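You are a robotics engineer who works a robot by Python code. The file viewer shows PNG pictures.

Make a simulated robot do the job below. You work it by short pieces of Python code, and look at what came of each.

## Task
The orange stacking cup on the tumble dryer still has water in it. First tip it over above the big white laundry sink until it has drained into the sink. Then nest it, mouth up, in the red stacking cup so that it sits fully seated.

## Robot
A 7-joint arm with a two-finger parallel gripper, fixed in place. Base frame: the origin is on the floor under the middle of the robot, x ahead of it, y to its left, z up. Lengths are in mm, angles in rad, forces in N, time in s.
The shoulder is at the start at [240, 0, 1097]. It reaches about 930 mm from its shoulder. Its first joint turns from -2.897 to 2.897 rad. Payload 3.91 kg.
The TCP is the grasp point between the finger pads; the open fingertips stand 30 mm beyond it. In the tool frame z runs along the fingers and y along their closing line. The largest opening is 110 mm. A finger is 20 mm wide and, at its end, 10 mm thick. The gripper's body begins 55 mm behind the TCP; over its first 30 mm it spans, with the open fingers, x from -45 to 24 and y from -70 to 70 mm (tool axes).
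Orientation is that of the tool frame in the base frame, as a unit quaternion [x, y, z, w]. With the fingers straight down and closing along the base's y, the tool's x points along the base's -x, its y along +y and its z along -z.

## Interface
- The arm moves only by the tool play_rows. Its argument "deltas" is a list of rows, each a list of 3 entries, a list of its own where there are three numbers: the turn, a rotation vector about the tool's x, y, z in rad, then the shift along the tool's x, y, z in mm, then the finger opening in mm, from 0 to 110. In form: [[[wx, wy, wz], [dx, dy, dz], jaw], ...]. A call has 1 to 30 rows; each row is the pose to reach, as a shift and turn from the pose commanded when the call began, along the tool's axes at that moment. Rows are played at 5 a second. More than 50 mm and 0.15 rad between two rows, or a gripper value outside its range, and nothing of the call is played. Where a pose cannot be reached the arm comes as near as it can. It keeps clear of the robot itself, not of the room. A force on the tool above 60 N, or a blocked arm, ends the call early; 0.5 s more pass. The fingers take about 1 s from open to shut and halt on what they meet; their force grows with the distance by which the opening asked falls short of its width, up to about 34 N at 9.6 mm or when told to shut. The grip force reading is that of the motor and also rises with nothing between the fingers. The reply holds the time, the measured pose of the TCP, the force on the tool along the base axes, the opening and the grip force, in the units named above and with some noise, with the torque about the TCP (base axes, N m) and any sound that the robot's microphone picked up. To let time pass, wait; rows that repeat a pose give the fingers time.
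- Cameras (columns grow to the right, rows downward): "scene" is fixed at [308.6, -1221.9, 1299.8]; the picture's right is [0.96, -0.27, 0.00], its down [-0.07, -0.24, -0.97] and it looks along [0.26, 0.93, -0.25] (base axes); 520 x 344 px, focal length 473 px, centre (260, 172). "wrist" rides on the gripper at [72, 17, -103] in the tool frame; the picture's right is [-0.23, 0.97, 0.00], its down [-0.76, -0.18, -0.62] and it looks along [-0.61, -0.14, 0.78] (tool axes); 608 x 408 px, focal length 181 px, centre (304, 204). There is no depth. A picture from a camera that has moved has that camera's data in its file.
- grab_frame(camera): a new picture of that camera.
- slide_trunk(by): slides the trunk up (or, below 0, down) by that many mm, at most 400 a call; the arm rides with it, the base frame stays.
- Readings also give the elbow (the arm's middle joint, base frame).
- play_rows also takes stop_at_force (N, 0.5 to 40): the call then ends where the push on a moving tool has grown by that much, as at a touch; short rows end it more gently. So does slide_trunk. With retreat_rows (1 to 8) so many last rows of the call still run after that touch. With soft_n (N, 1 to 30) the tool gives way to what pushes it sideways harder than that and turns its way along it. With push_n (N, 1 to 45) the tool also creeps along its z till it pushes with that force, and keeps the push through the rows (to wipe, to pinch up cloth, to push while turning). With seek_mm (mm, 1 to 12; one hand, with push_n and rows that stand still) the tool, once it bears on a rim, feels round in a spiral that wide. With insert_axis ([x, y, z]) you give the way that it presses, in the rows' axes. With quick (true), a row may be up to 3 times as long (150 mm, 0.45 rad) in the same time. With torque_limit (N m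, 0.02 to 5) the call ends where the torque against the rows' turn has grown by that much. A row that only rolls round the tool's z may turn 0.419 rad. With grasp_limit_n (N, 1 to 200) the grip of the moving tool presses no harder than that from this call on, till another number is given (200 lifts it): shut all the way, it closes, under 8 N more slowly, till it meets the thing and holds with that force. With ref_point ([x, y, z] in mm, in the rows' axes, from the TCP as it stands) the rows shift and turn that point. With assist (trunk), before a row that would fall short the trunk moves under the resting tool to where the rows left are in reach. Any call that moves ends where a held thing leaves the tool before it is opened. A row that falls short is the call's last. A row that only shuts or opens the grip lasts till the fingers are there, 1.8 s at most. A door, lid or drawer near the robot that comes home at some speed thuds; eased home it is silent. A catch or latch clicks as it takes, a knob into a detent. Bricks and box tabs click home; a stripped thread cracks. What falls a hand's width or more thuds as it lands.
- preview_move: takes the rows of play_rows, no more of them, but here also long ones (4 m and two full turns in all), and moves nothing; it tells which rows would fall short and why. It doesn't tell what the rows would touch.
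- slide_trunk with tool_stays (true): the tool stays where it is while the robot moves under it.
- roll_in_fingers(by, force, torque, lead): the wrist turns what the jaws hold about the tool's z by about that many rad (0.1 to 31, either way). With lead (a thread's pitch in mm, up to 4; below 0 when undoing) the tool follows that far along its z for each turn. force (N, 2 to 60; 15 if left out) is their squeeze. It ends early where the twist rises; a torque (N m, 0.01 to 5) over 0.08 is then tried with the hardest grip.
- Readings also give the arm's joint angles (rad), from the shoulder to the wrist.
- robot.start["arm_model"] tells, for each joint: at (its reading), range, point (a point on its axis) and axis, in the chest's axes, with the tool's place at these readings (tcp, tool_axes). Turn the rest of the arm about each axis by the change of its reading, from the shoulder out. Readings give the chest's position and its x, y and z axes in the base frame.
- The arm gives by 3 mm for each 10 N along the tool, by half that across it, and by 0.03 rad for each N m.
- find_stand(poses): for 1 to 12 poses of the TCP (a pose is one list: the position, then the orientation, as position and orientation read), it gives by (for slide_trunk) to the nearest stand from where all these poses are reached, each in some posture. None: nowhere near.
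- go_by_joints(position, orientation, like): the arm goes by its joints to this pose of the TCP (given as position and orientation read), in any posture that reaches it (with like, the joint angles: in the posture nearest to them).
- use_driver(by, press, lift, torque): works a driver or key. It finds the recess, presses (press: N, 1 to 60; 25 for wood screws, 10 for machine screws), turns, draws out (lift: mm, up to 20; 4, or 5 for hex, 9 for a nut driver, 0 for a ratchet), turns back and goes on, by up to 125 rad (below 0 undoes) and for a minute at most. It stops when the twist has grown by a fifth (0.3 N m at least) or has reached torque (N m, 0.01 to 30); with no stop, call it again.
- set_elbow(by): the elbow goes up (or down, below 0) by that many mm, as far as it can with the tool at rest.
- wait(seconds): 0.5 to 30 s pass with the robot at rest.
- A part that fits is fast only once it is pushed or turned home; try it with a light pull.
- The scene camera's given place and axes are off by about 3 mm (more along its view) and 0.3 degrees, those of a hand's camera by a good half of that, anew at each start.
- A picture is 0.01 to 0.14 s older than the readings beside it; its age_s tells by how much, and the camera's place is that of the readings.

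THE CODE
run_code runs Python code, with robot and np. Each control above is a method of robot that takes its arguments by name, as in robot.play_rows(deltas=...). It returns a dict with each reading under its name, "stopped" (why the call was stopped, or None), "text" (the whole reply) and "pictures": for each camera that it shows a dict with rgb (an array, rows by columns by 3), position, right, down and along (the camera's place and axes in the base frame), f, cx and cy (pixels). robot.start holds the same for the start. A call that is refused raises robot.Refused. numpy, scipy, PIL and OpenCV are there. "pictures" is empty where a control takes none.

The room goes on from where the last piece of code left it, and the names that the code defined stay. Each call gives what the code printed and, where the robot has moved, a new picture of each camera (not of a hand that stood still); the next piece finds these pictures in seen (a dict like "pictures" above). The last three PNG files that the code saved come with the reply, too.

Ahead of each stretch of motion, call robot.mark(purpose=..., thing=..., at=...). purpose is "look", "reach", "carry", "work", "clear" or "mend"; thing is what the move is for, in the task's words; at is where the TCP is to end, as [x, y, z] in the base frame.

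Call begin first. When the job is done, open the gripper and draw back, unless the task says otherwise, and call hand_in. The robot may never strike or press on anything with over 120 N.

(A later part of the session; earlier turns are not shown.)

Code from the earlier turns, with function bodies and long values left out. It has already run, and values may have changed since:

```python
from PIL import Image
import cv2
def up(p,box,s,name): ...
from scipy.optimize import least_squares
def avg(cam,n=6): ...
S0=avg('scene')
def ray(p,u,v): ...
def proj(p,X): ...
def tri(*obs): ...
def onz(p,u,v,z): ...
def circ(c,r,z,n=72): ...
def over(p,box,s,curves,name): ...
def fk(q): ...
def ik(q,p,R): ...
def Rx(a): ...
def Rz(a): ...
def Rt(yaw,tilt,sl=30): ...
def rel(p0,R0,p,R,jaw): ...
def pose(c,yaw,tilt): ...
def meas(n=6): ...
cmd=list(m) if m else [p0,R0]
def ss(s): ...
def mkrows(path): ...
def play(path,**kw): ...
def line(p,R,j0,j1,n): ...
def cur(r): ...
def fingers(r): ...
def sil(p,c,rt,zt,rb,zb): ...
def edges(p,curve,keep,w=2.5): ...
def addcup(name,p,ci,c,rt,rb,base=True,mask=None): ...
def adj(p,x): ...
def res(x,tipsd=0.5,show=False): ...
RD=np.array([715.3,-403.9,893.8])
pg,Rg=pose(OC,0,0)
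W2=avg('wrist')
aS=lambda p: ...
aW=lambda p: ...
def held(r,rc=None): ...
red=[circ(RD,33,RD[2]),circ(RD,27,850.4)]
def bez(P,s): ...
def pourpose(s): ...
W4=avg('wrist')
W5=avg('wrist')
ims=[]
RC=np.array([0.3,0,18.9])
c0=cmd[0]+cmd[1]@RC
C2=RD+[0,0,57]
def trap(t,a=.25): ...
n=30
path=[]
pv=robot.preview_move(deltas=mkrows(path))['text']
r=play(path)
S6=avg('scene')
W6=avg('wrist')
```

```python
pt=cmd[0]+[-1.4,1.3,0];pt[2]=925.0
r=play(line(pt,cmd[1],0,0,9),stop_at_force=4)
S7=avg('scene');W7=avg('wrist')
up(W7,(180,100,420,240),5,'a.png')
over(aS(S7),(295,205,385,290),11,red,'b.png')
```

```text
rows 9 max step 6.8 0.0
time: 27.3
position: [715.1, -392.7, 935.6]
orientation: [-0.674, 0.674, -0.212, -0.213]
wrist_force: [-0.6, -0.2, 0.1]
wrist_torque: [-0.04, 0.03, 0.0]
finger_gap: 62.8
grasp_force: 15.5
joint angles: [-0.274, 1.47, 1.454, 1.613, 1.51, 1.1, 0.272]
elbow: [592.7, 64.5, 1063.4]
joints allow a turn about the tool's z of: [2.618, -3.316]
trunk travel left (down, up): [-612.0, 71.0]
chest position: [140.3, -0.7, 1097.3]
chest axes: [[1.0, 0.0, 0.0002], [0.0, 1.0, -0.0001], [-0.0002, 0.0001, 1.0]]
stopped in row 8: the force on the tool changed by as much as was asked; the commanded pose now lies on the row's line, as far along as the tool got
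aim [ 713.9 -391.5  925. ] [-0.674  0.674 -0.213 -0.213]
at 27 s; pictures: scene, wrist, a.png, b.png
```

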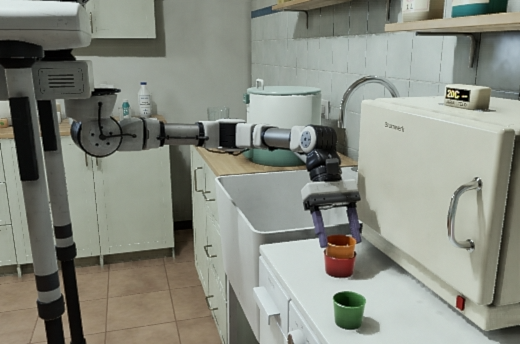

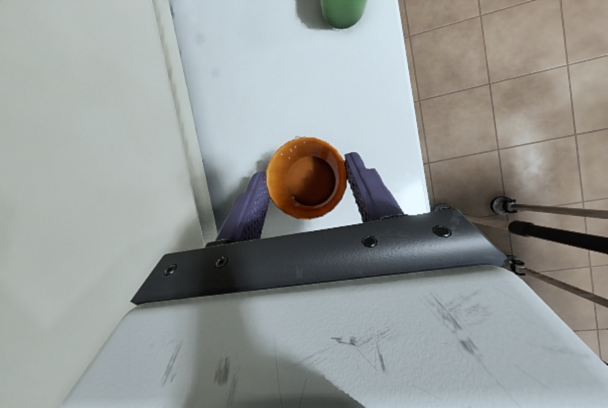

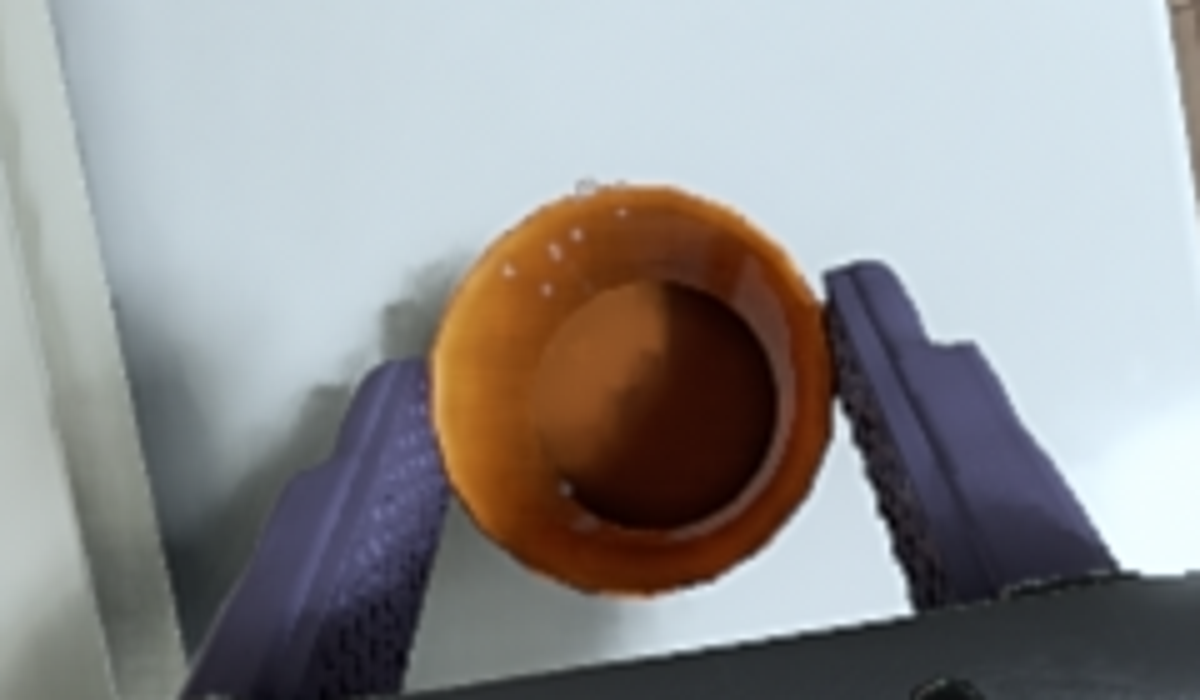

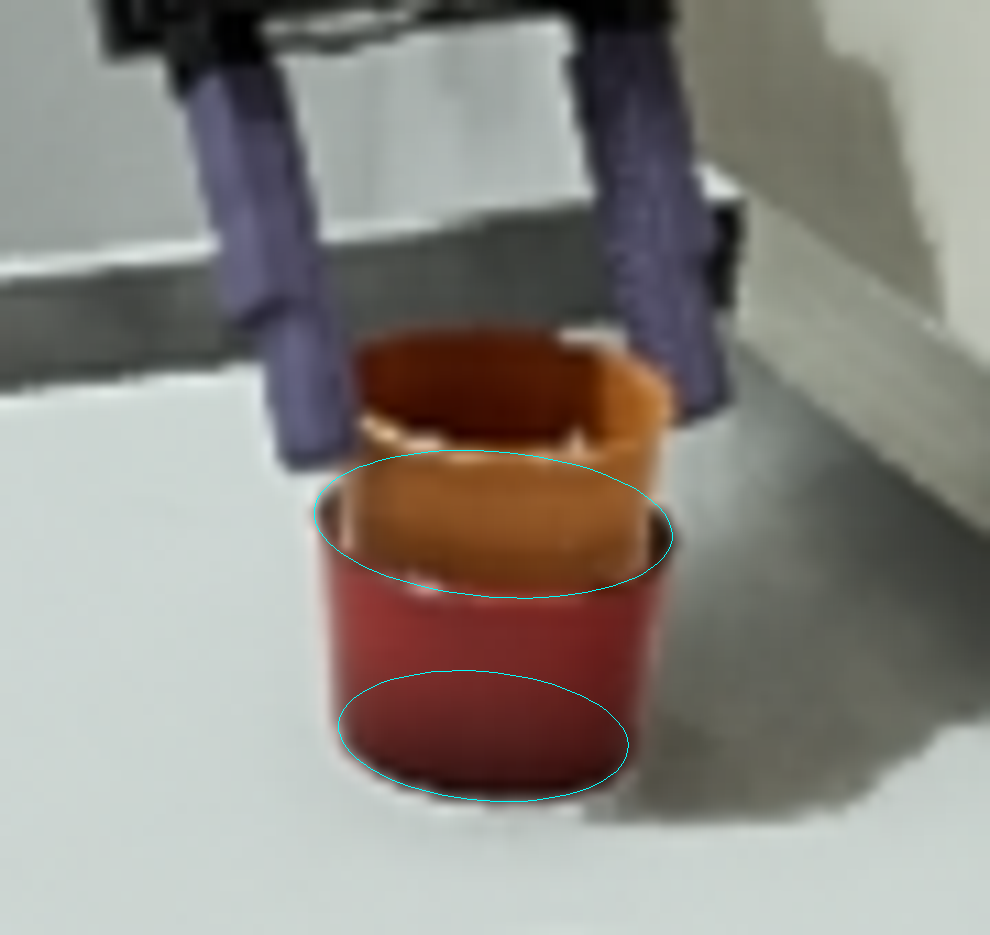

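```python
def shift(A,B,box):
    f=lambda p:(p['rgb']@[.3,.59,.11]).astype(np.float32)[box[1]:box[3],box[0]:box[2]]
    M=np.eye(2,3,dtype=np.float32)
    cc,M=cv2.findTransformECC(f(A),f(B),M,cv2.MOTION_TRANSLATION,(3,200,1e-6),None,1)
    return M[:,2].round(2),round(cc,3)
print('red S6->S7',shift(S6,S7,(320,263,358,282)),'S0->S6',shift(S0,S6,(320,263,348,282)),'green',shift(S6,S7,(328,286,372,334)))
print('orange in hand W6->W7',shift(W6,W7,(275,130,340,222)),'W2->W6',shift(W2,W6,(280,130,335,146)))
# red cup against the held cup, from the wrist view at the grasp
w=aW(W2)
e=edges(w,circ(RD,33,RD[2],90)[:-1],[i for i in sil(w,RD,33,RD[2],27,850.4)[1] if i<90])
def fitc(w,e,z):
    Pn=np.array([onz(w,u,v,z) for u,v in e])[:,:2]
    s=least_squares(lambda x:np.linalg.norm(Pn-x[:2],axis=1)-x[2],np.r_[Pn.mean(0),31],loss='soft_l1',f_scale=.3);return s.x.round(1),len(e)
print('red from W2',fitc(w,e,893.8),w['position'])
for nm,ww,c in(('W2',W2,(622,-374,894)),('W6',W6,(716,-405,951)),('W7',W7,(715,-404,920))):
    w=aW(ww);z=894+ww['position'][2]-W2['position'][2]
    e=edges(w,circ(c,31.3,z,90)[:-1],range(90));print('orange',nm,z.round(1),fitc(w,e,z),w['position'].round(1))
up(S7,(305,225,375,285),16,'a.png');up(W2,(145,115,255,215),10,'b.png')
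```

```text
red S6->S7 (array([0.21, 0.28], dtype=float32), 0.982) S0->S6 (array([0.26, 0.03], dtype=float32), 0.995) green (array([-0.01,  0.  ], dtype=float32), 1.0)
orange in hand W6->W7 (array([0.04, 0.08], dtype=float32), 0.993) W2->W6 (array([0.02, 0.09], dtype=float32), 0.991)
red from W2 (array([ 714.9, -402.8,   33.4]), 59) [ 606.55999884 -361.53483047 1033.3543042 ]
orange W2 894.0 (array([ 622.3, -373.7,   31.3]), 66) [ 606.6 -361.5 1033.4]
orange W6 949.9 (array([ 714.8, -406.5,   31.5]), 36) [ 698.8 -394.4 1089.3]
orange W7 919.4 (array([ 714.8, -404.8,   31.4]), 74) [ 699.1 -392.8 1058.8]
at 27 s; pictures: a.png, b.png
```

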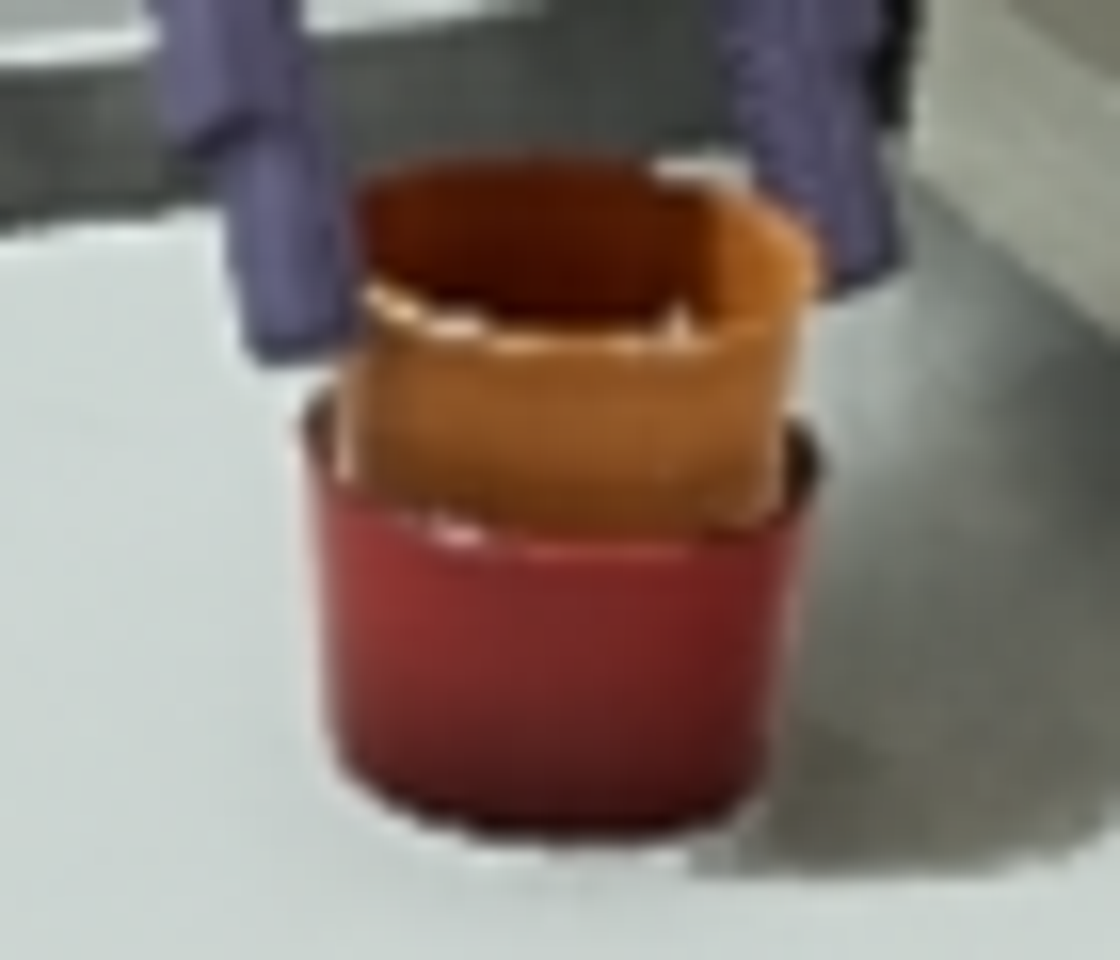

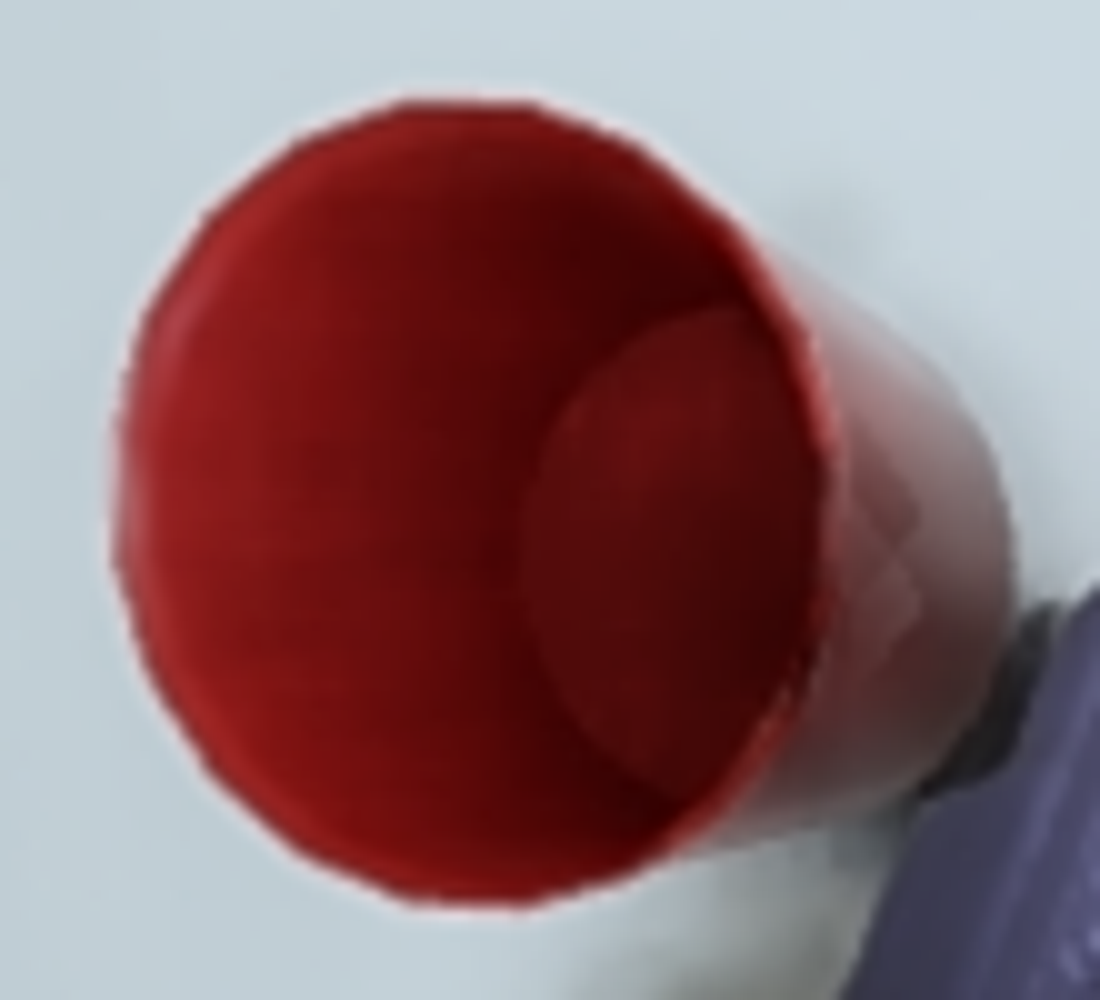

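```python
pb=cmd[0].copy()
path=[(pb+[0,dy,-dz],cmd[1],0) for dy,dz in[(0.7,0.8),(1.2,2.4),(1.3,4.4),(1.3,6.4),(1.3,8.2),(1.3,9.6),(1.3,10.4)]]
r=play(path,stop_at_force=7)
S8=avg('scene');W8=avg('wrist')
print('red S7->S8',shift(S7,S8,(320,263,358,282)),'in hand',shift(W7,W8,(275,130,340,222)))
up(W8,(180,100,420,240),5,'a.png');up(S8,(305,225,375,285),16,'b.png')
```

```text
rows 7 max step 2.0 0.0
time: 28.7
position: [713.4, -390.4, 936.3]
orientation: [0.674, -0.673, 0.216, 0.215]
wrist_force: [0.3, -0.3, 2.2]
wrist_torque: [-0.05, 0.0, -0.02]
finger_gap: 62.8
grasp_force: 15.5
joint angles: [-0.286, 1.464, 1.454, 1.627, 1.511, 1.093, 0.274]
elbow: [592.7, 67.2, 1060.6]
joints allow a turn about the tool's z of: [2.618, -3.316]
trunk travel left (down, up): [-612.0, 71.0]
chest position: [140.2, -0.7, 1097.3]
chest axes: [[1.0, 0.0, 0.0003], [0.0, 1.0, -0.0001], [-0.0003, 0.0001, 1.0]]
stopped in row 4: the force on the tool changed by as much as was asked; the commanded pose now lies on the row's line, as far along as the tool got
aim [ 715.1 -391.4  925.2] [ 0.674 -0.674  0.212  0.213]
red S7->S8 (array([-0.83, -0.49], dtype=float32), 0.982) in hand (array([0.05, 0.05], dtype=float32), 0.999)
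at 29 s; pictures: scene, wrist, a.png, b.png
```

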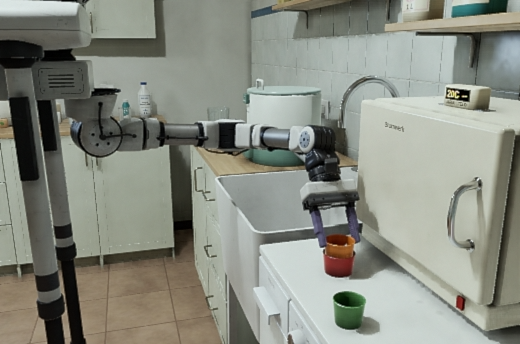

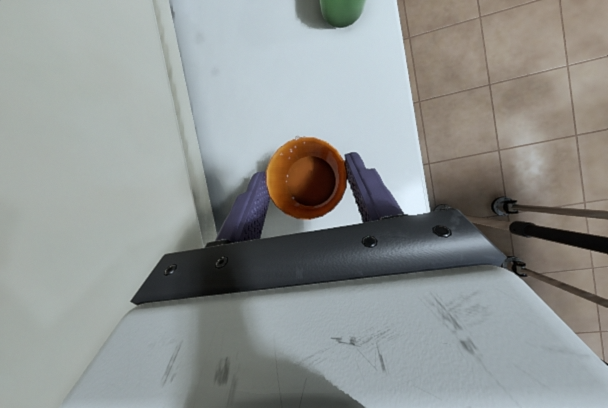

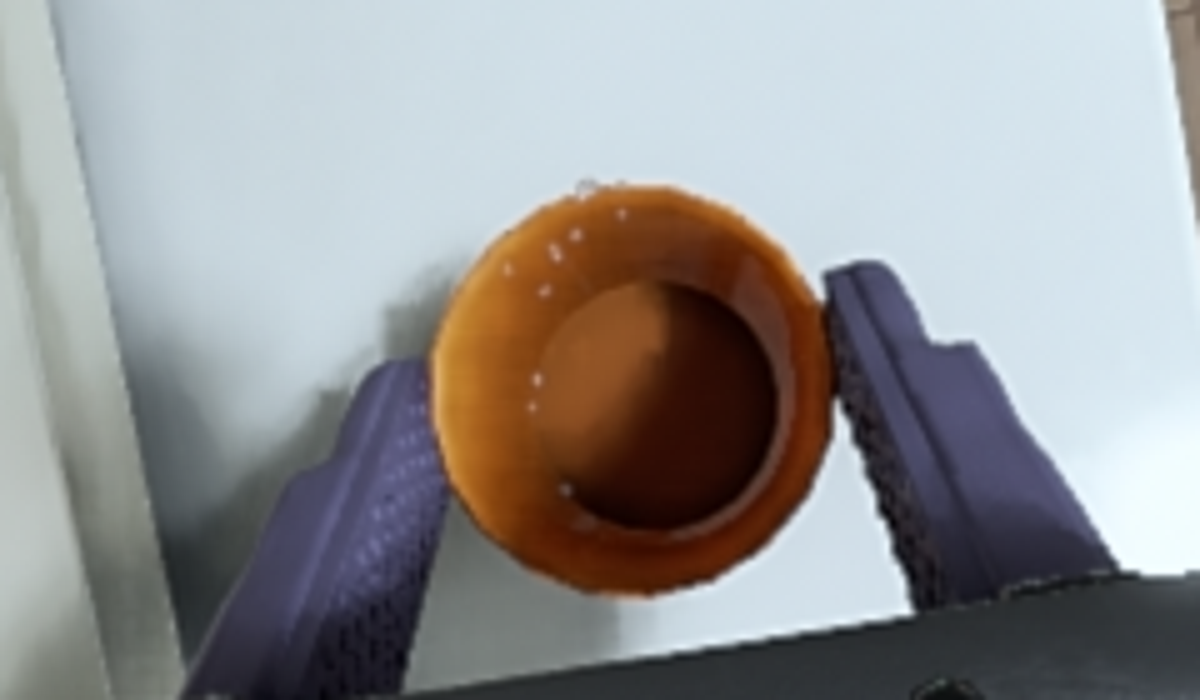

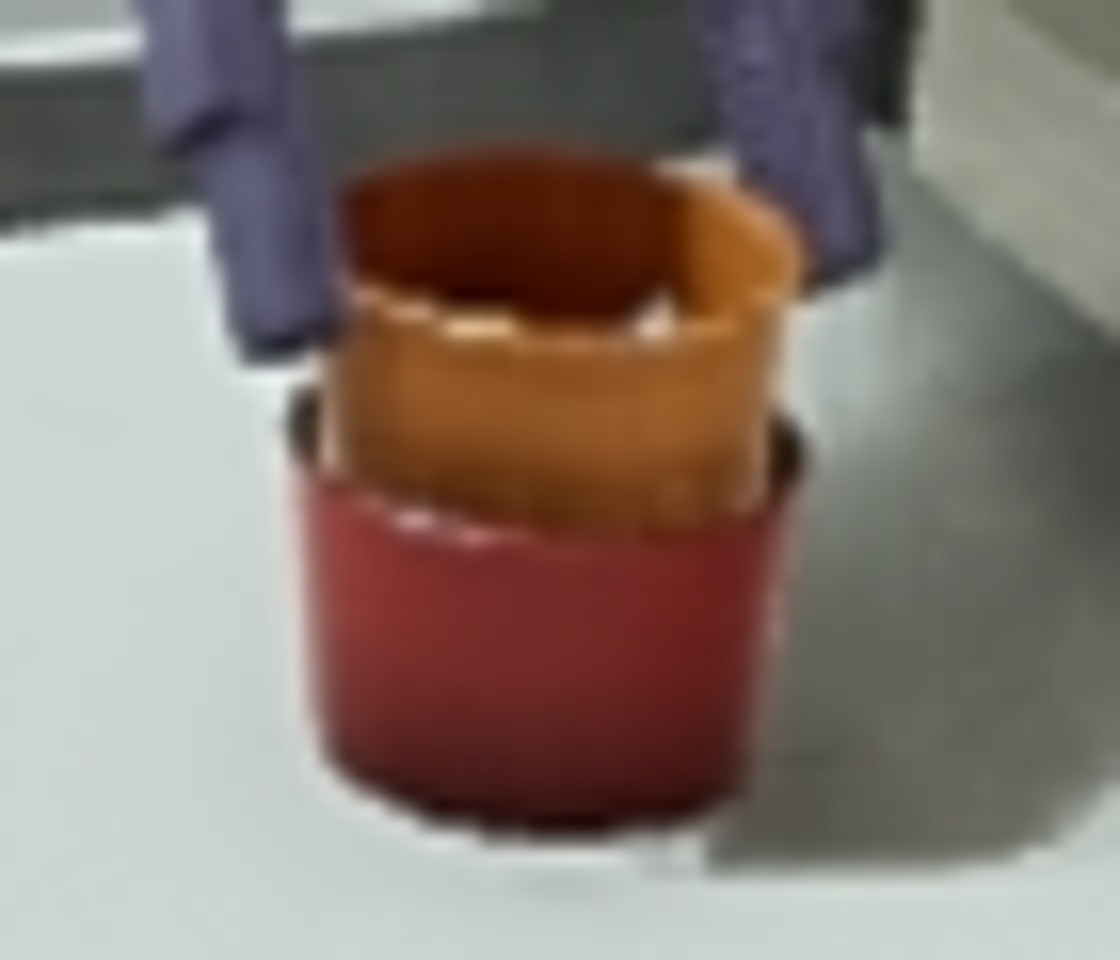

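```python
pb=cmd[0].copy()
robot.mark(purpose='work',thing='orange stacking cup, press it home in the red stacking cup',at=[pb[0],pb[1],925.0])
path=[(pb+[0,0,-dz],cmd[1],0) for dz in np.linspace(1.1,11.3,10)]
r=play(path,stop_at_force=17)
S9=avg('scene');W9=avg('wrist')
print('red S8->S9',shift(S8,S9,(320,263,358,282)),'in hand',shift(W8,W9,(275,130,340,222)))
up(W9,(180,100,420,240),5,'a.png');up(S9,(305,225,375,285),16,'b.png')
```

```text
rows 10 max step 1.1 0.0
time: 30.8
position: [713.5, -390.7, 935.8]
orientation: [-0.673, 0.673, -0.22, -0.215]
wrist_force: [0.2, 1.0, 18.9]
wrist_torque: [-0.19, -0.01, 0.01]
finger_gap: 62.8
grasp_force: 16.0
joint angles: [-0.288, 1.461, 1.457, 1.627, 1.52, 1.084, 0.272]
elbow: [592.1, 69.2, 1058.1]
joints allow a turn about the tool's z of: [2.618, -3.316]
trunk travel left (down, up): [-612.0, 71.0]
chest position: [139.2, 0.8, 1096.4]
chest axes: [[1.0, 0.0, 0.0014], [0.0, 1.0, -0.0008], [-0.0014, 0.0008, 1.0]]
aim [ 713.4 -390.4  925. ] [ 0.674 -0.673  0.216  0.215]
red S8->S9 (array([0.18, 0.04], dtype=float32), 0.998) in hand (array([0.06, 0.12], dtype=float32), 0.998)
at 31 s; pictures: scene, wrist, a.png, b.png
```

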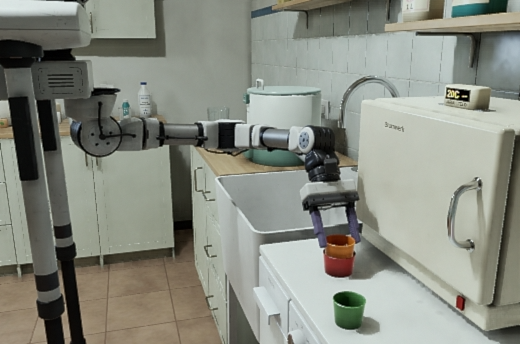

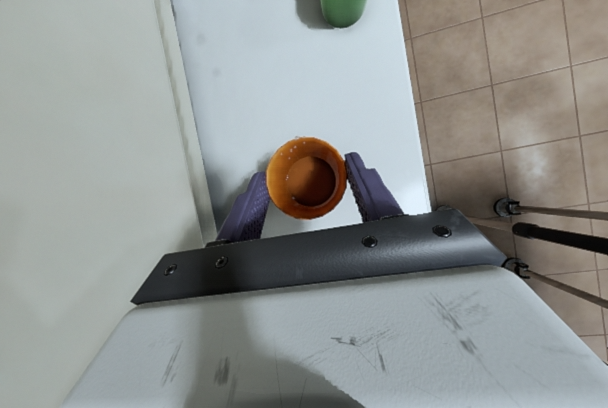

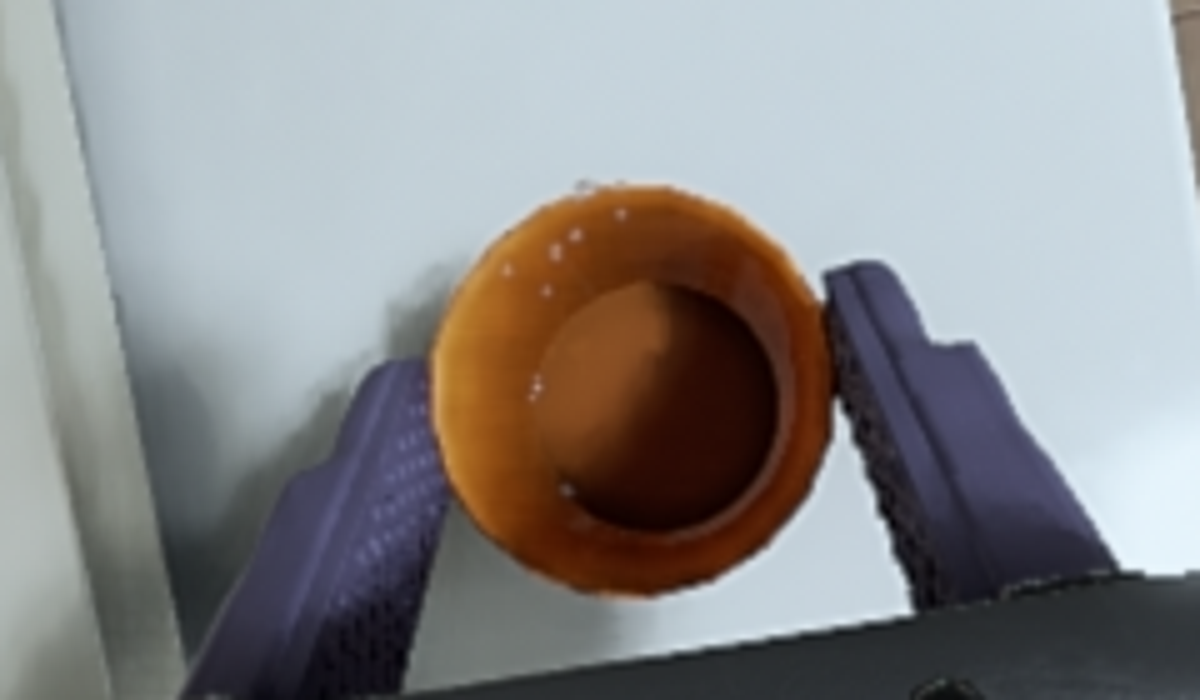

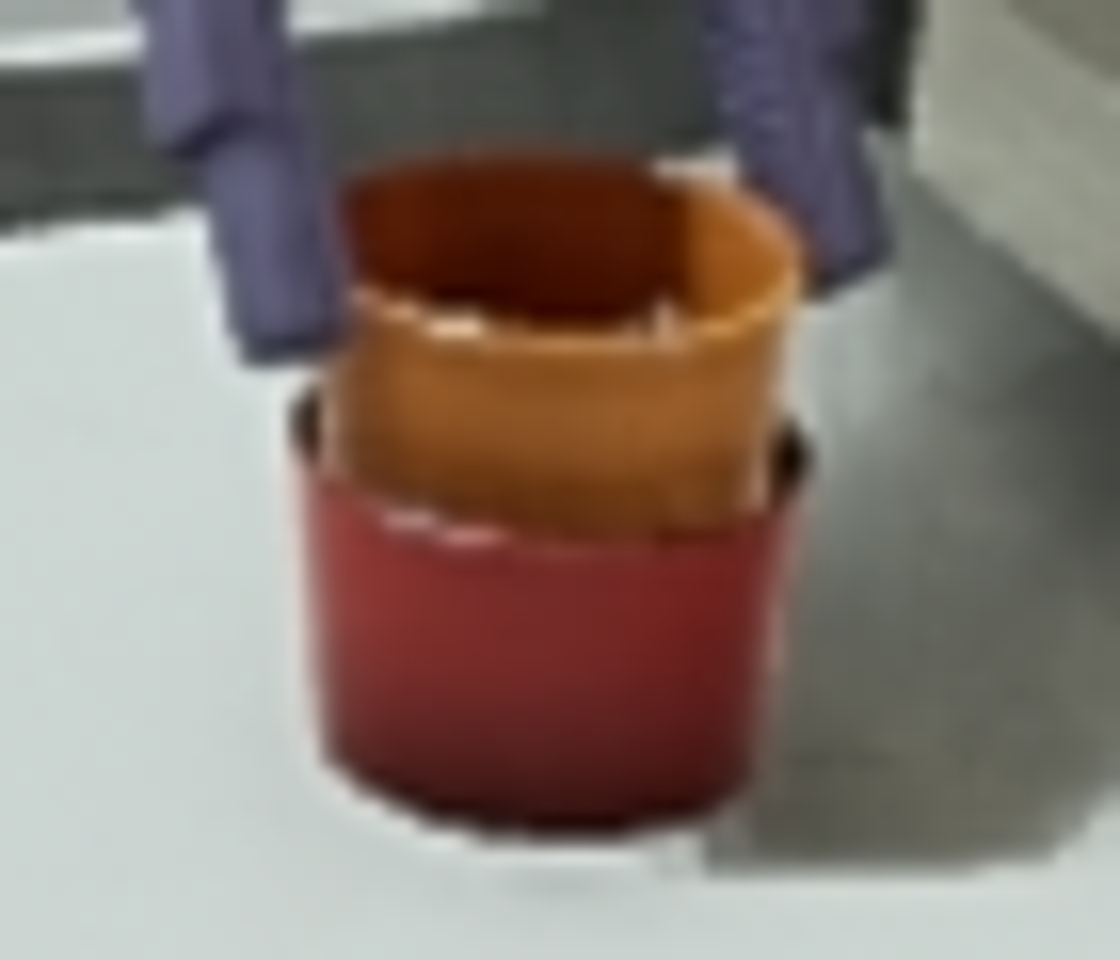

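```python
cmd[1]=Rg
pt=cmd[0]+[0,0,19]
robot.mark(purpose='work',thing='orange stacking cup, light pull to check its seat',at=pt.tolist())
r=play(line(pt,Rg,0,0,6))
S10=avg('scene');W10=avg('wrist')
print('red S9->S10',shift(S9,S10,(320,263,358,282)),'in hand',shift(W9,W10,(275,130,340,222)))
up(W10,(180,100,420,240),5,'a.png');up(S10,(305,225,375,285),16,'b.png')
```

```text
rows 6 max step 4.6 0.0
time: 32.3
position: [714.7, -390.2, 943.6]
orientation: [-0.674, 0.674, -0.213, -0.212]
wrist_force: [0.5, -0.5, -0.8]
wrist_torque: [-0.02, 0.0, 0.01]
finger_gap: 62.8
grasp_force: 15.4
joint angles: [-0.283, 1.482, 1.447, 1.623, 1.503, 1.107, 0.269]
elbow: [595.3, 66.8, 1071.5]
joints allow a turn about the tool's z of: [2.618, -3.316]
trunk travel left (down, up): [-612.0, 71.0]
chest position: [139.5, -0.3, 1097.4]
chest axes: [[1.0, 0.0, 0.0], [0.0, 1.0, 0.0], [0.0, 0.0, 1.0]]
aim [ 713.4 -390.4  944. ] [-0.674  0.674 -0.213 -0.213]
red S9->S10 (array([ 1.18, -0.56], dtype=float32), 0.909) in hand (array([ 0.09, -0.21], dtype=float32), 0.995)
at 32 s; pictures: scene, wrist, a.png, b.png
```

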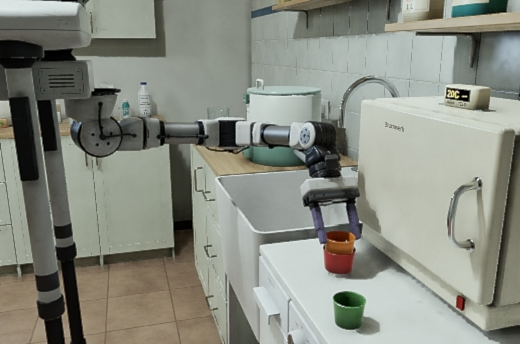

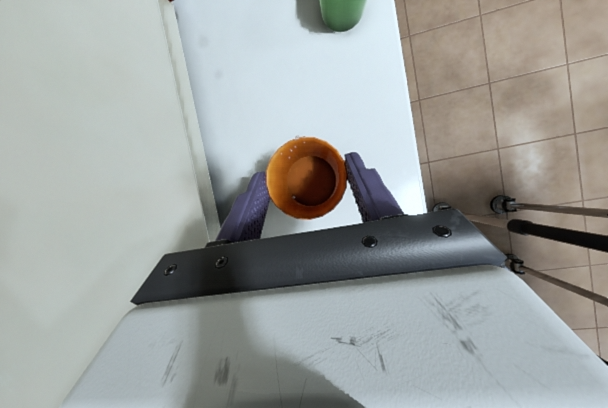

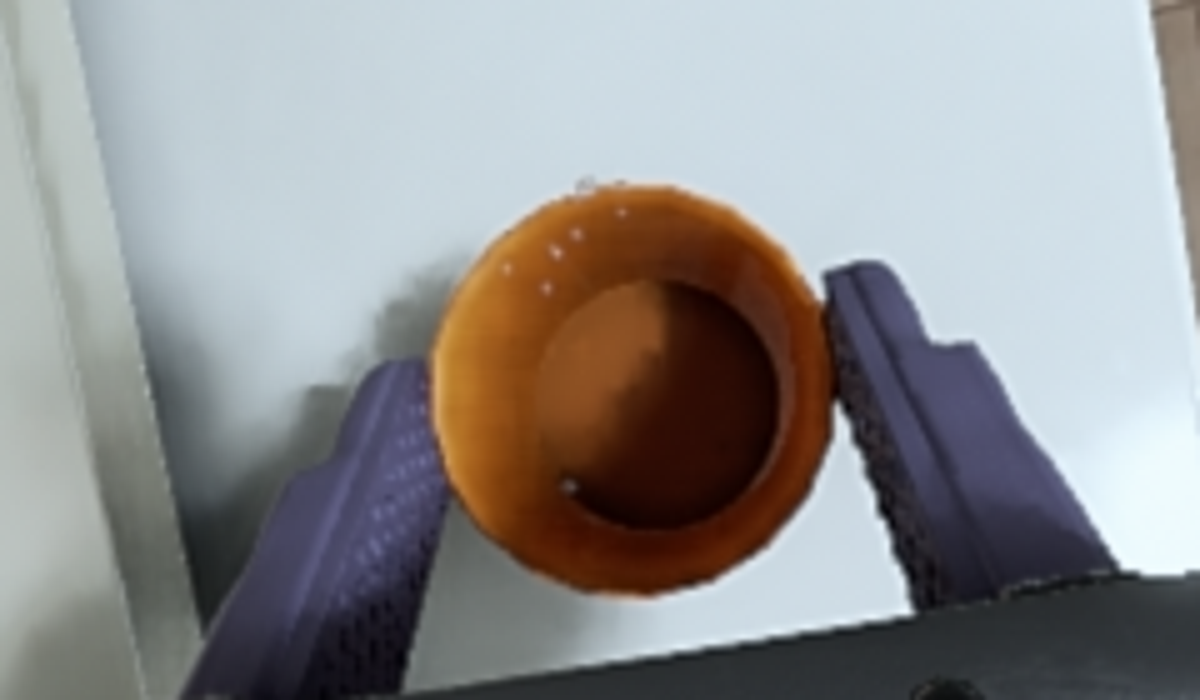

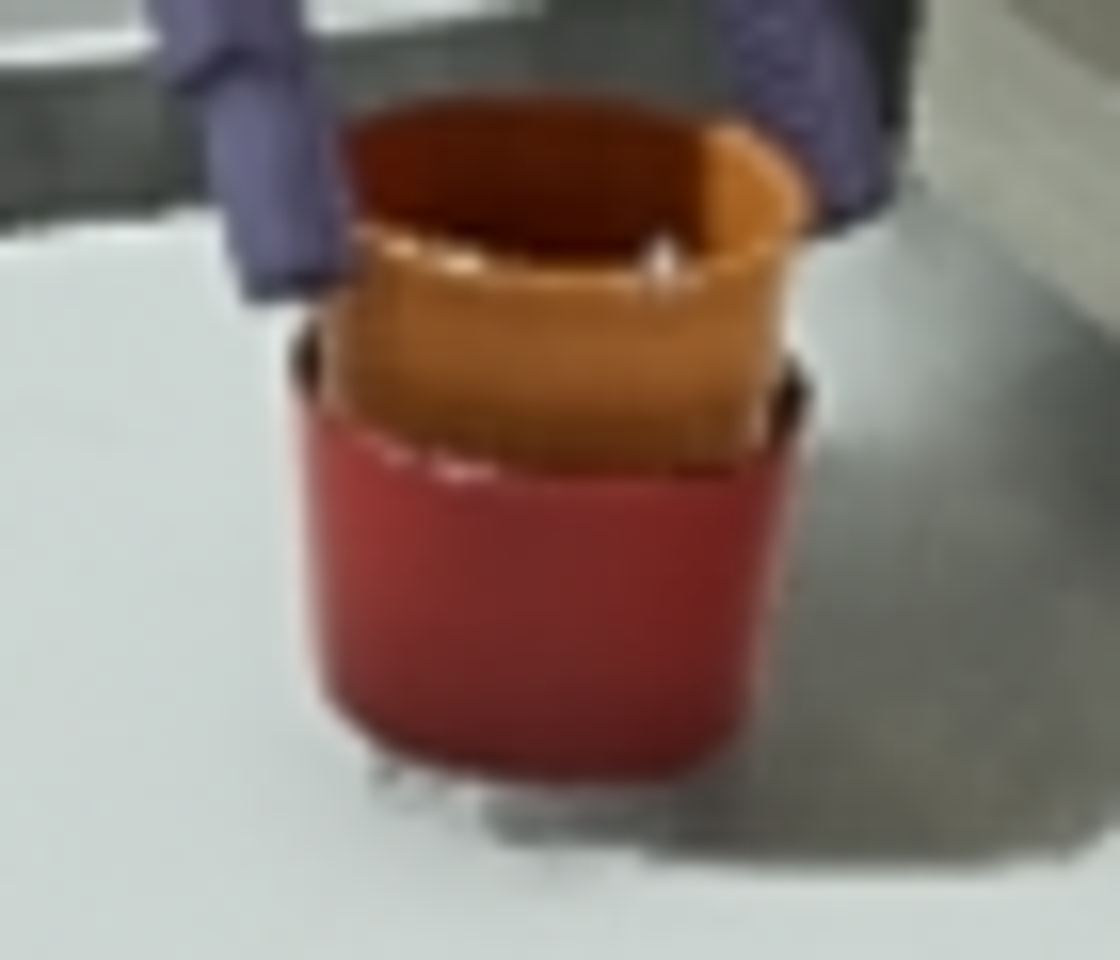

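```python
pt=cmd[0]+[0,0,-9.5]
robot.mark(purpose='carry',thing='orange stacking cup nested in the red stacking cup',at=pt.tolist())
r=play(line(pt,Rg,0,0,5),stop_at_force=8)
if r['position'][2]<937.5:
    pe=cmd[0]+[-25,45,130]
    robot.mark(purpose='clear',thing='orange stacking cup',at=pe.tolist())
    pb=cmd[0].copy();n=8
    path=[(pb,cmd[1],88)]+[(bez([pb,pb+[0,10,70],pe],s),cmd[1],88+22*s) for s in ss(np.arange(1,n+1)/n)]
    r=play(path)
S11=avg('scene');W11=avg('wrist')
up(W11,(220,90,360,210),8,'a.png');up(S11,(305,225,375,285),16,'b.png');up(S11,(200,150,460,344),5,'c.png')
```

```text
rows 5 max step 2.8 0.0
time: 33.5
position: [714.9, -389.7, 936.1]
orientation: [-0.674, 0.675, -0.214, -0.212]
wrist_force: [0.2, 0.0, 1.8]
wrist_torque: [0.01, 0.0, -0.03]
finger_gap: 62.8
grasp_force: 15.3
joint angles: [-0.283, 1.47, 1.457, 1.623, 1.513, 1.094, 0.271]
elbow: [593.5, 68.0, 1066.5]
joints allow a turn about the tool's z of: [2.618, -3.316]
trunk travel left (down, up): [-612.0, 71.0]
chest position: [139.5, -0.3, 1097.4]
chest axes: [[1.0, 0.0, 0.0], [0.0, 1.0, 0.0], [0.0, 0.0, 1.0]]
aim [ 713.4 -390.4  934.5] [-0.674  0.674 -0.213 -0.213]
rows 9 max step 25.8 0.0
time: 36.4
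position: [689.9, -341.8, 1065.9]
orientation: [0.676, -0.673, 0.212, 0.213]
wrist_force: [-0.3, -0.1, 0.0]
wrist_torque: [0.02, 0.03, 0.02]
finger_gap: 109.7
grasp_force: 0.0
joint angles: [-0.389, 1.632, 1.274, 1.73, 1.335, 1.255, 0.204]
elbow: [587.0, 102.6, 1128.0]
joints allow a turn about the tool's z of: [2.793, -3.491]
trunk travel left (down, up): [-612.0, 71.0]
chest position: [139.5, -0.2, 1097.4]
chest axes: [[1.0, 0.0, 0.0001], [0.0, 1.0, -0.0001], [-0.0001, 0.0001, 1.0]]
aim [ 688.4 -345.4 1064.5] [-0.674  0.674 -0.213 -0.213]
at 36 s; pictures: scene, wrist, a.png, b.png, c.png
```

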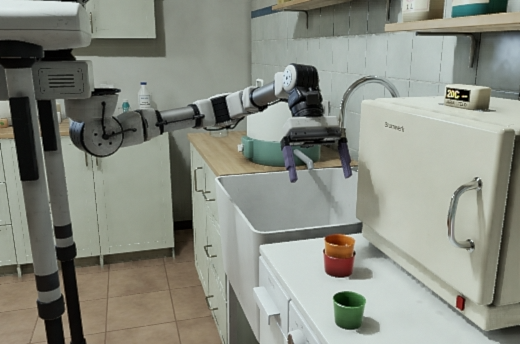

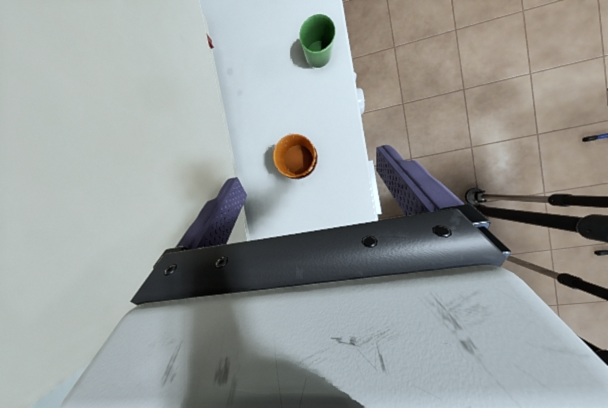

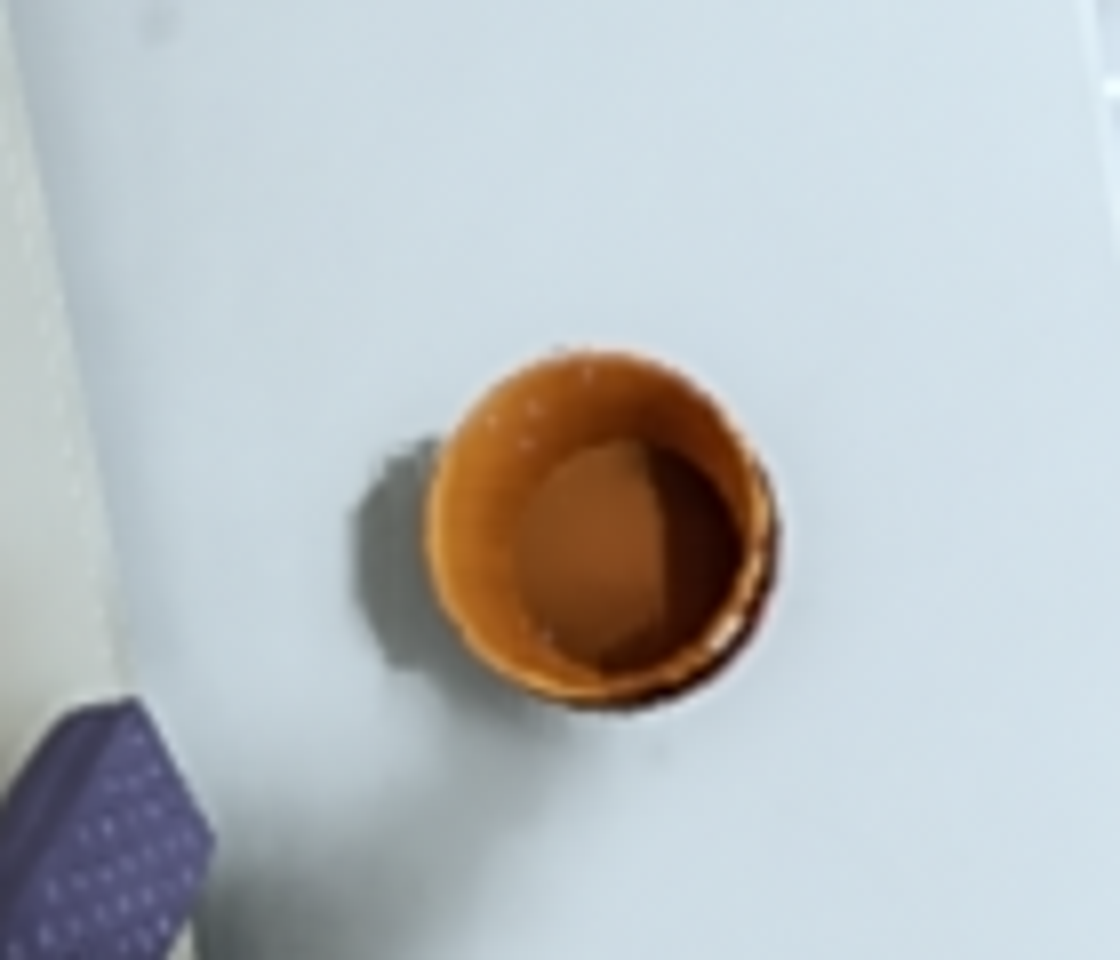

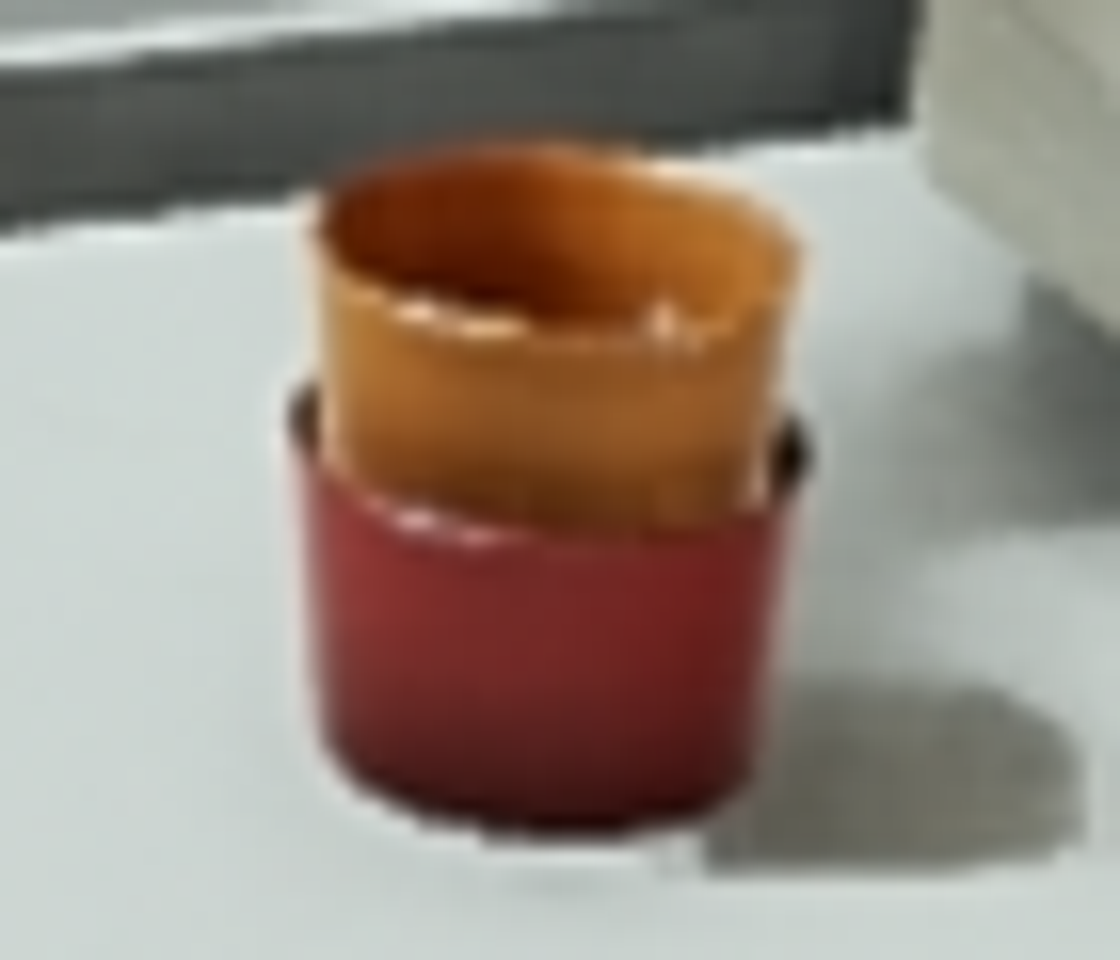

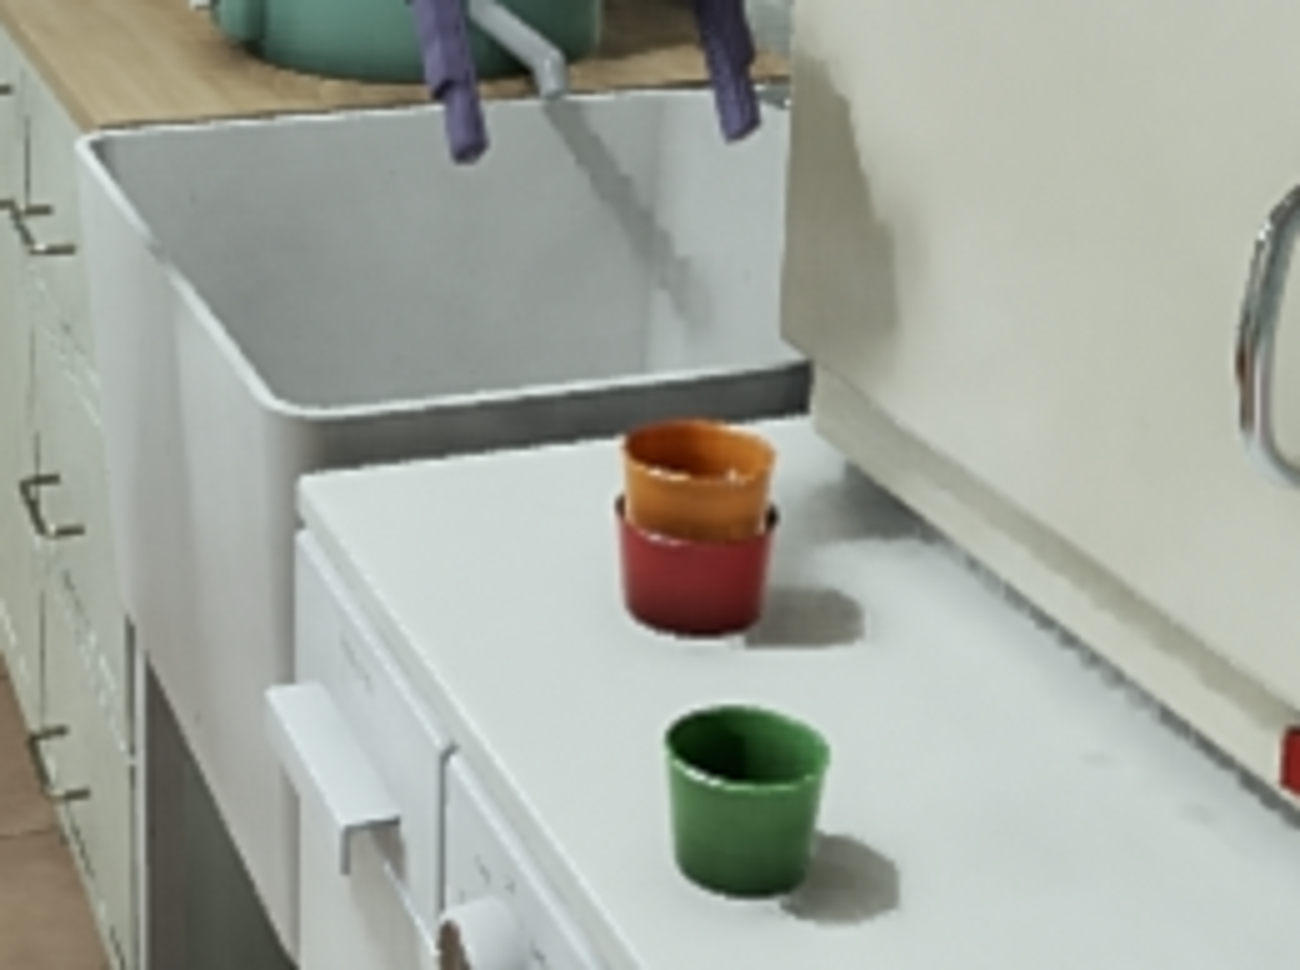

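```python
w=aW(W11)
e=edges(w,circ((714.5,-401.5),31.3,920,90)[:-1],range(90));e=e[(e[:,0]-295)+(e[:,1]-156)<2]
c,_=fitc(w,e,920);print('orange rim',c)
cv=[circ(c,31.2,920),circ(c,33.2,893.8),circ(c,27.5,850.4)]
over(aS(S11),(305,225,375,285),16,cv,'a.png');over(w,(255,120,335,195),12,cv[:2],'b.png')
print('green shift px',shift(S0,S11,(328,286,366,330)))
```

```text
orange rim [ 714.4 -403.3   29.6]
green shift px (array([-0.03,  0.06], dtype=float32), 0.988)
at 36 s; pictures: a.png, b.png
```

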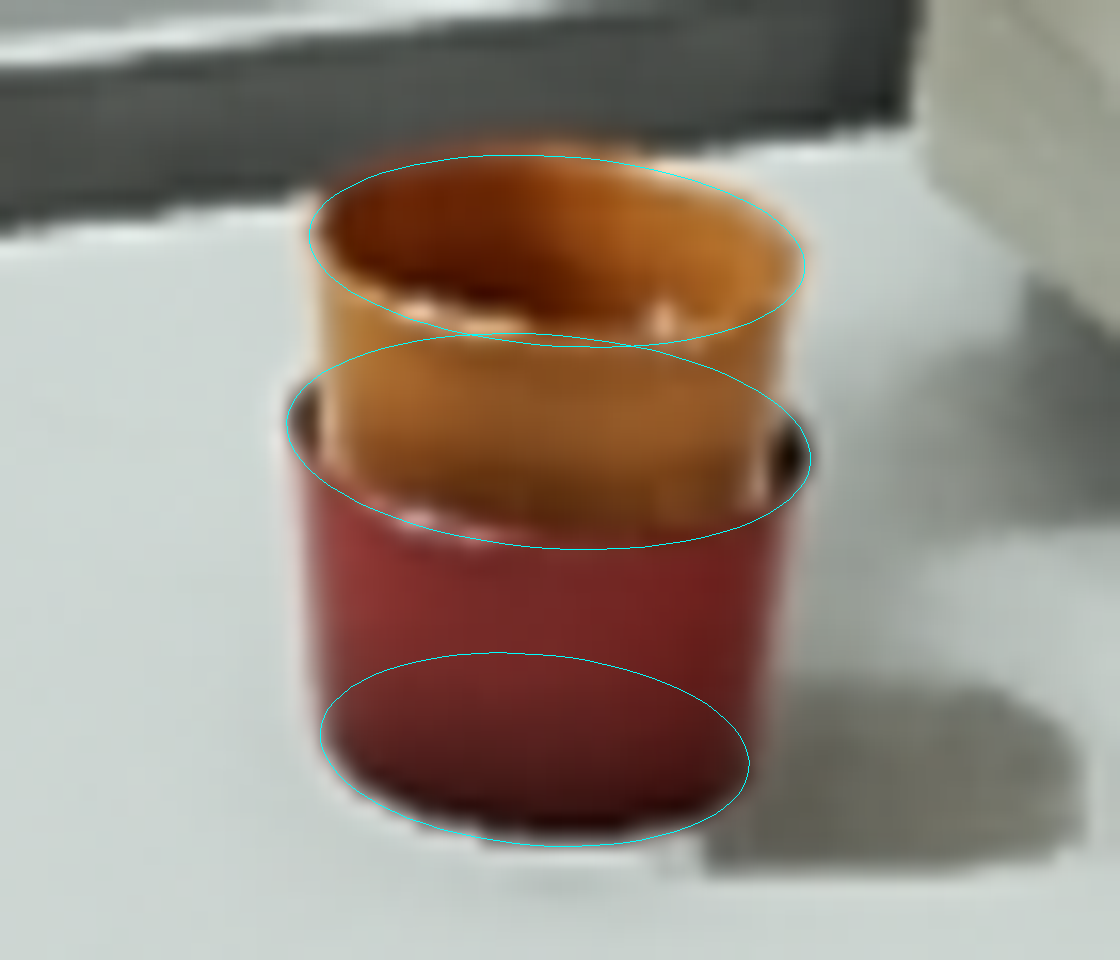

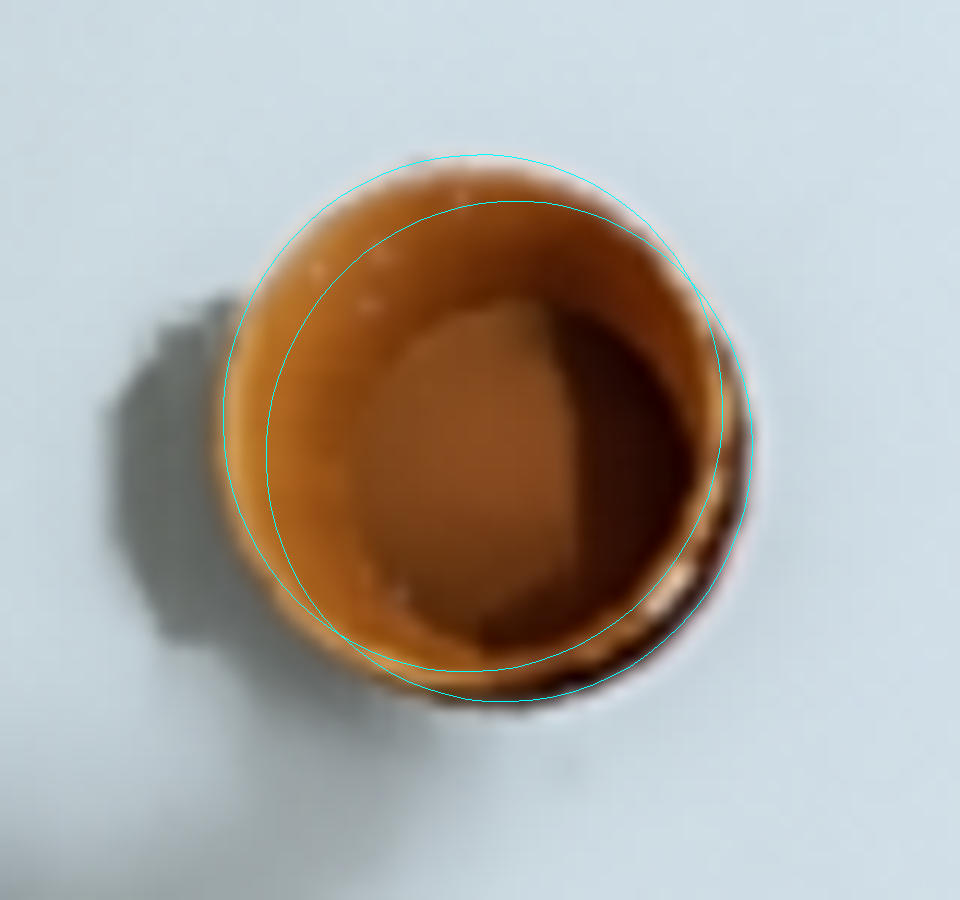

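Request:
hand_in()

```text
Handed in.
```

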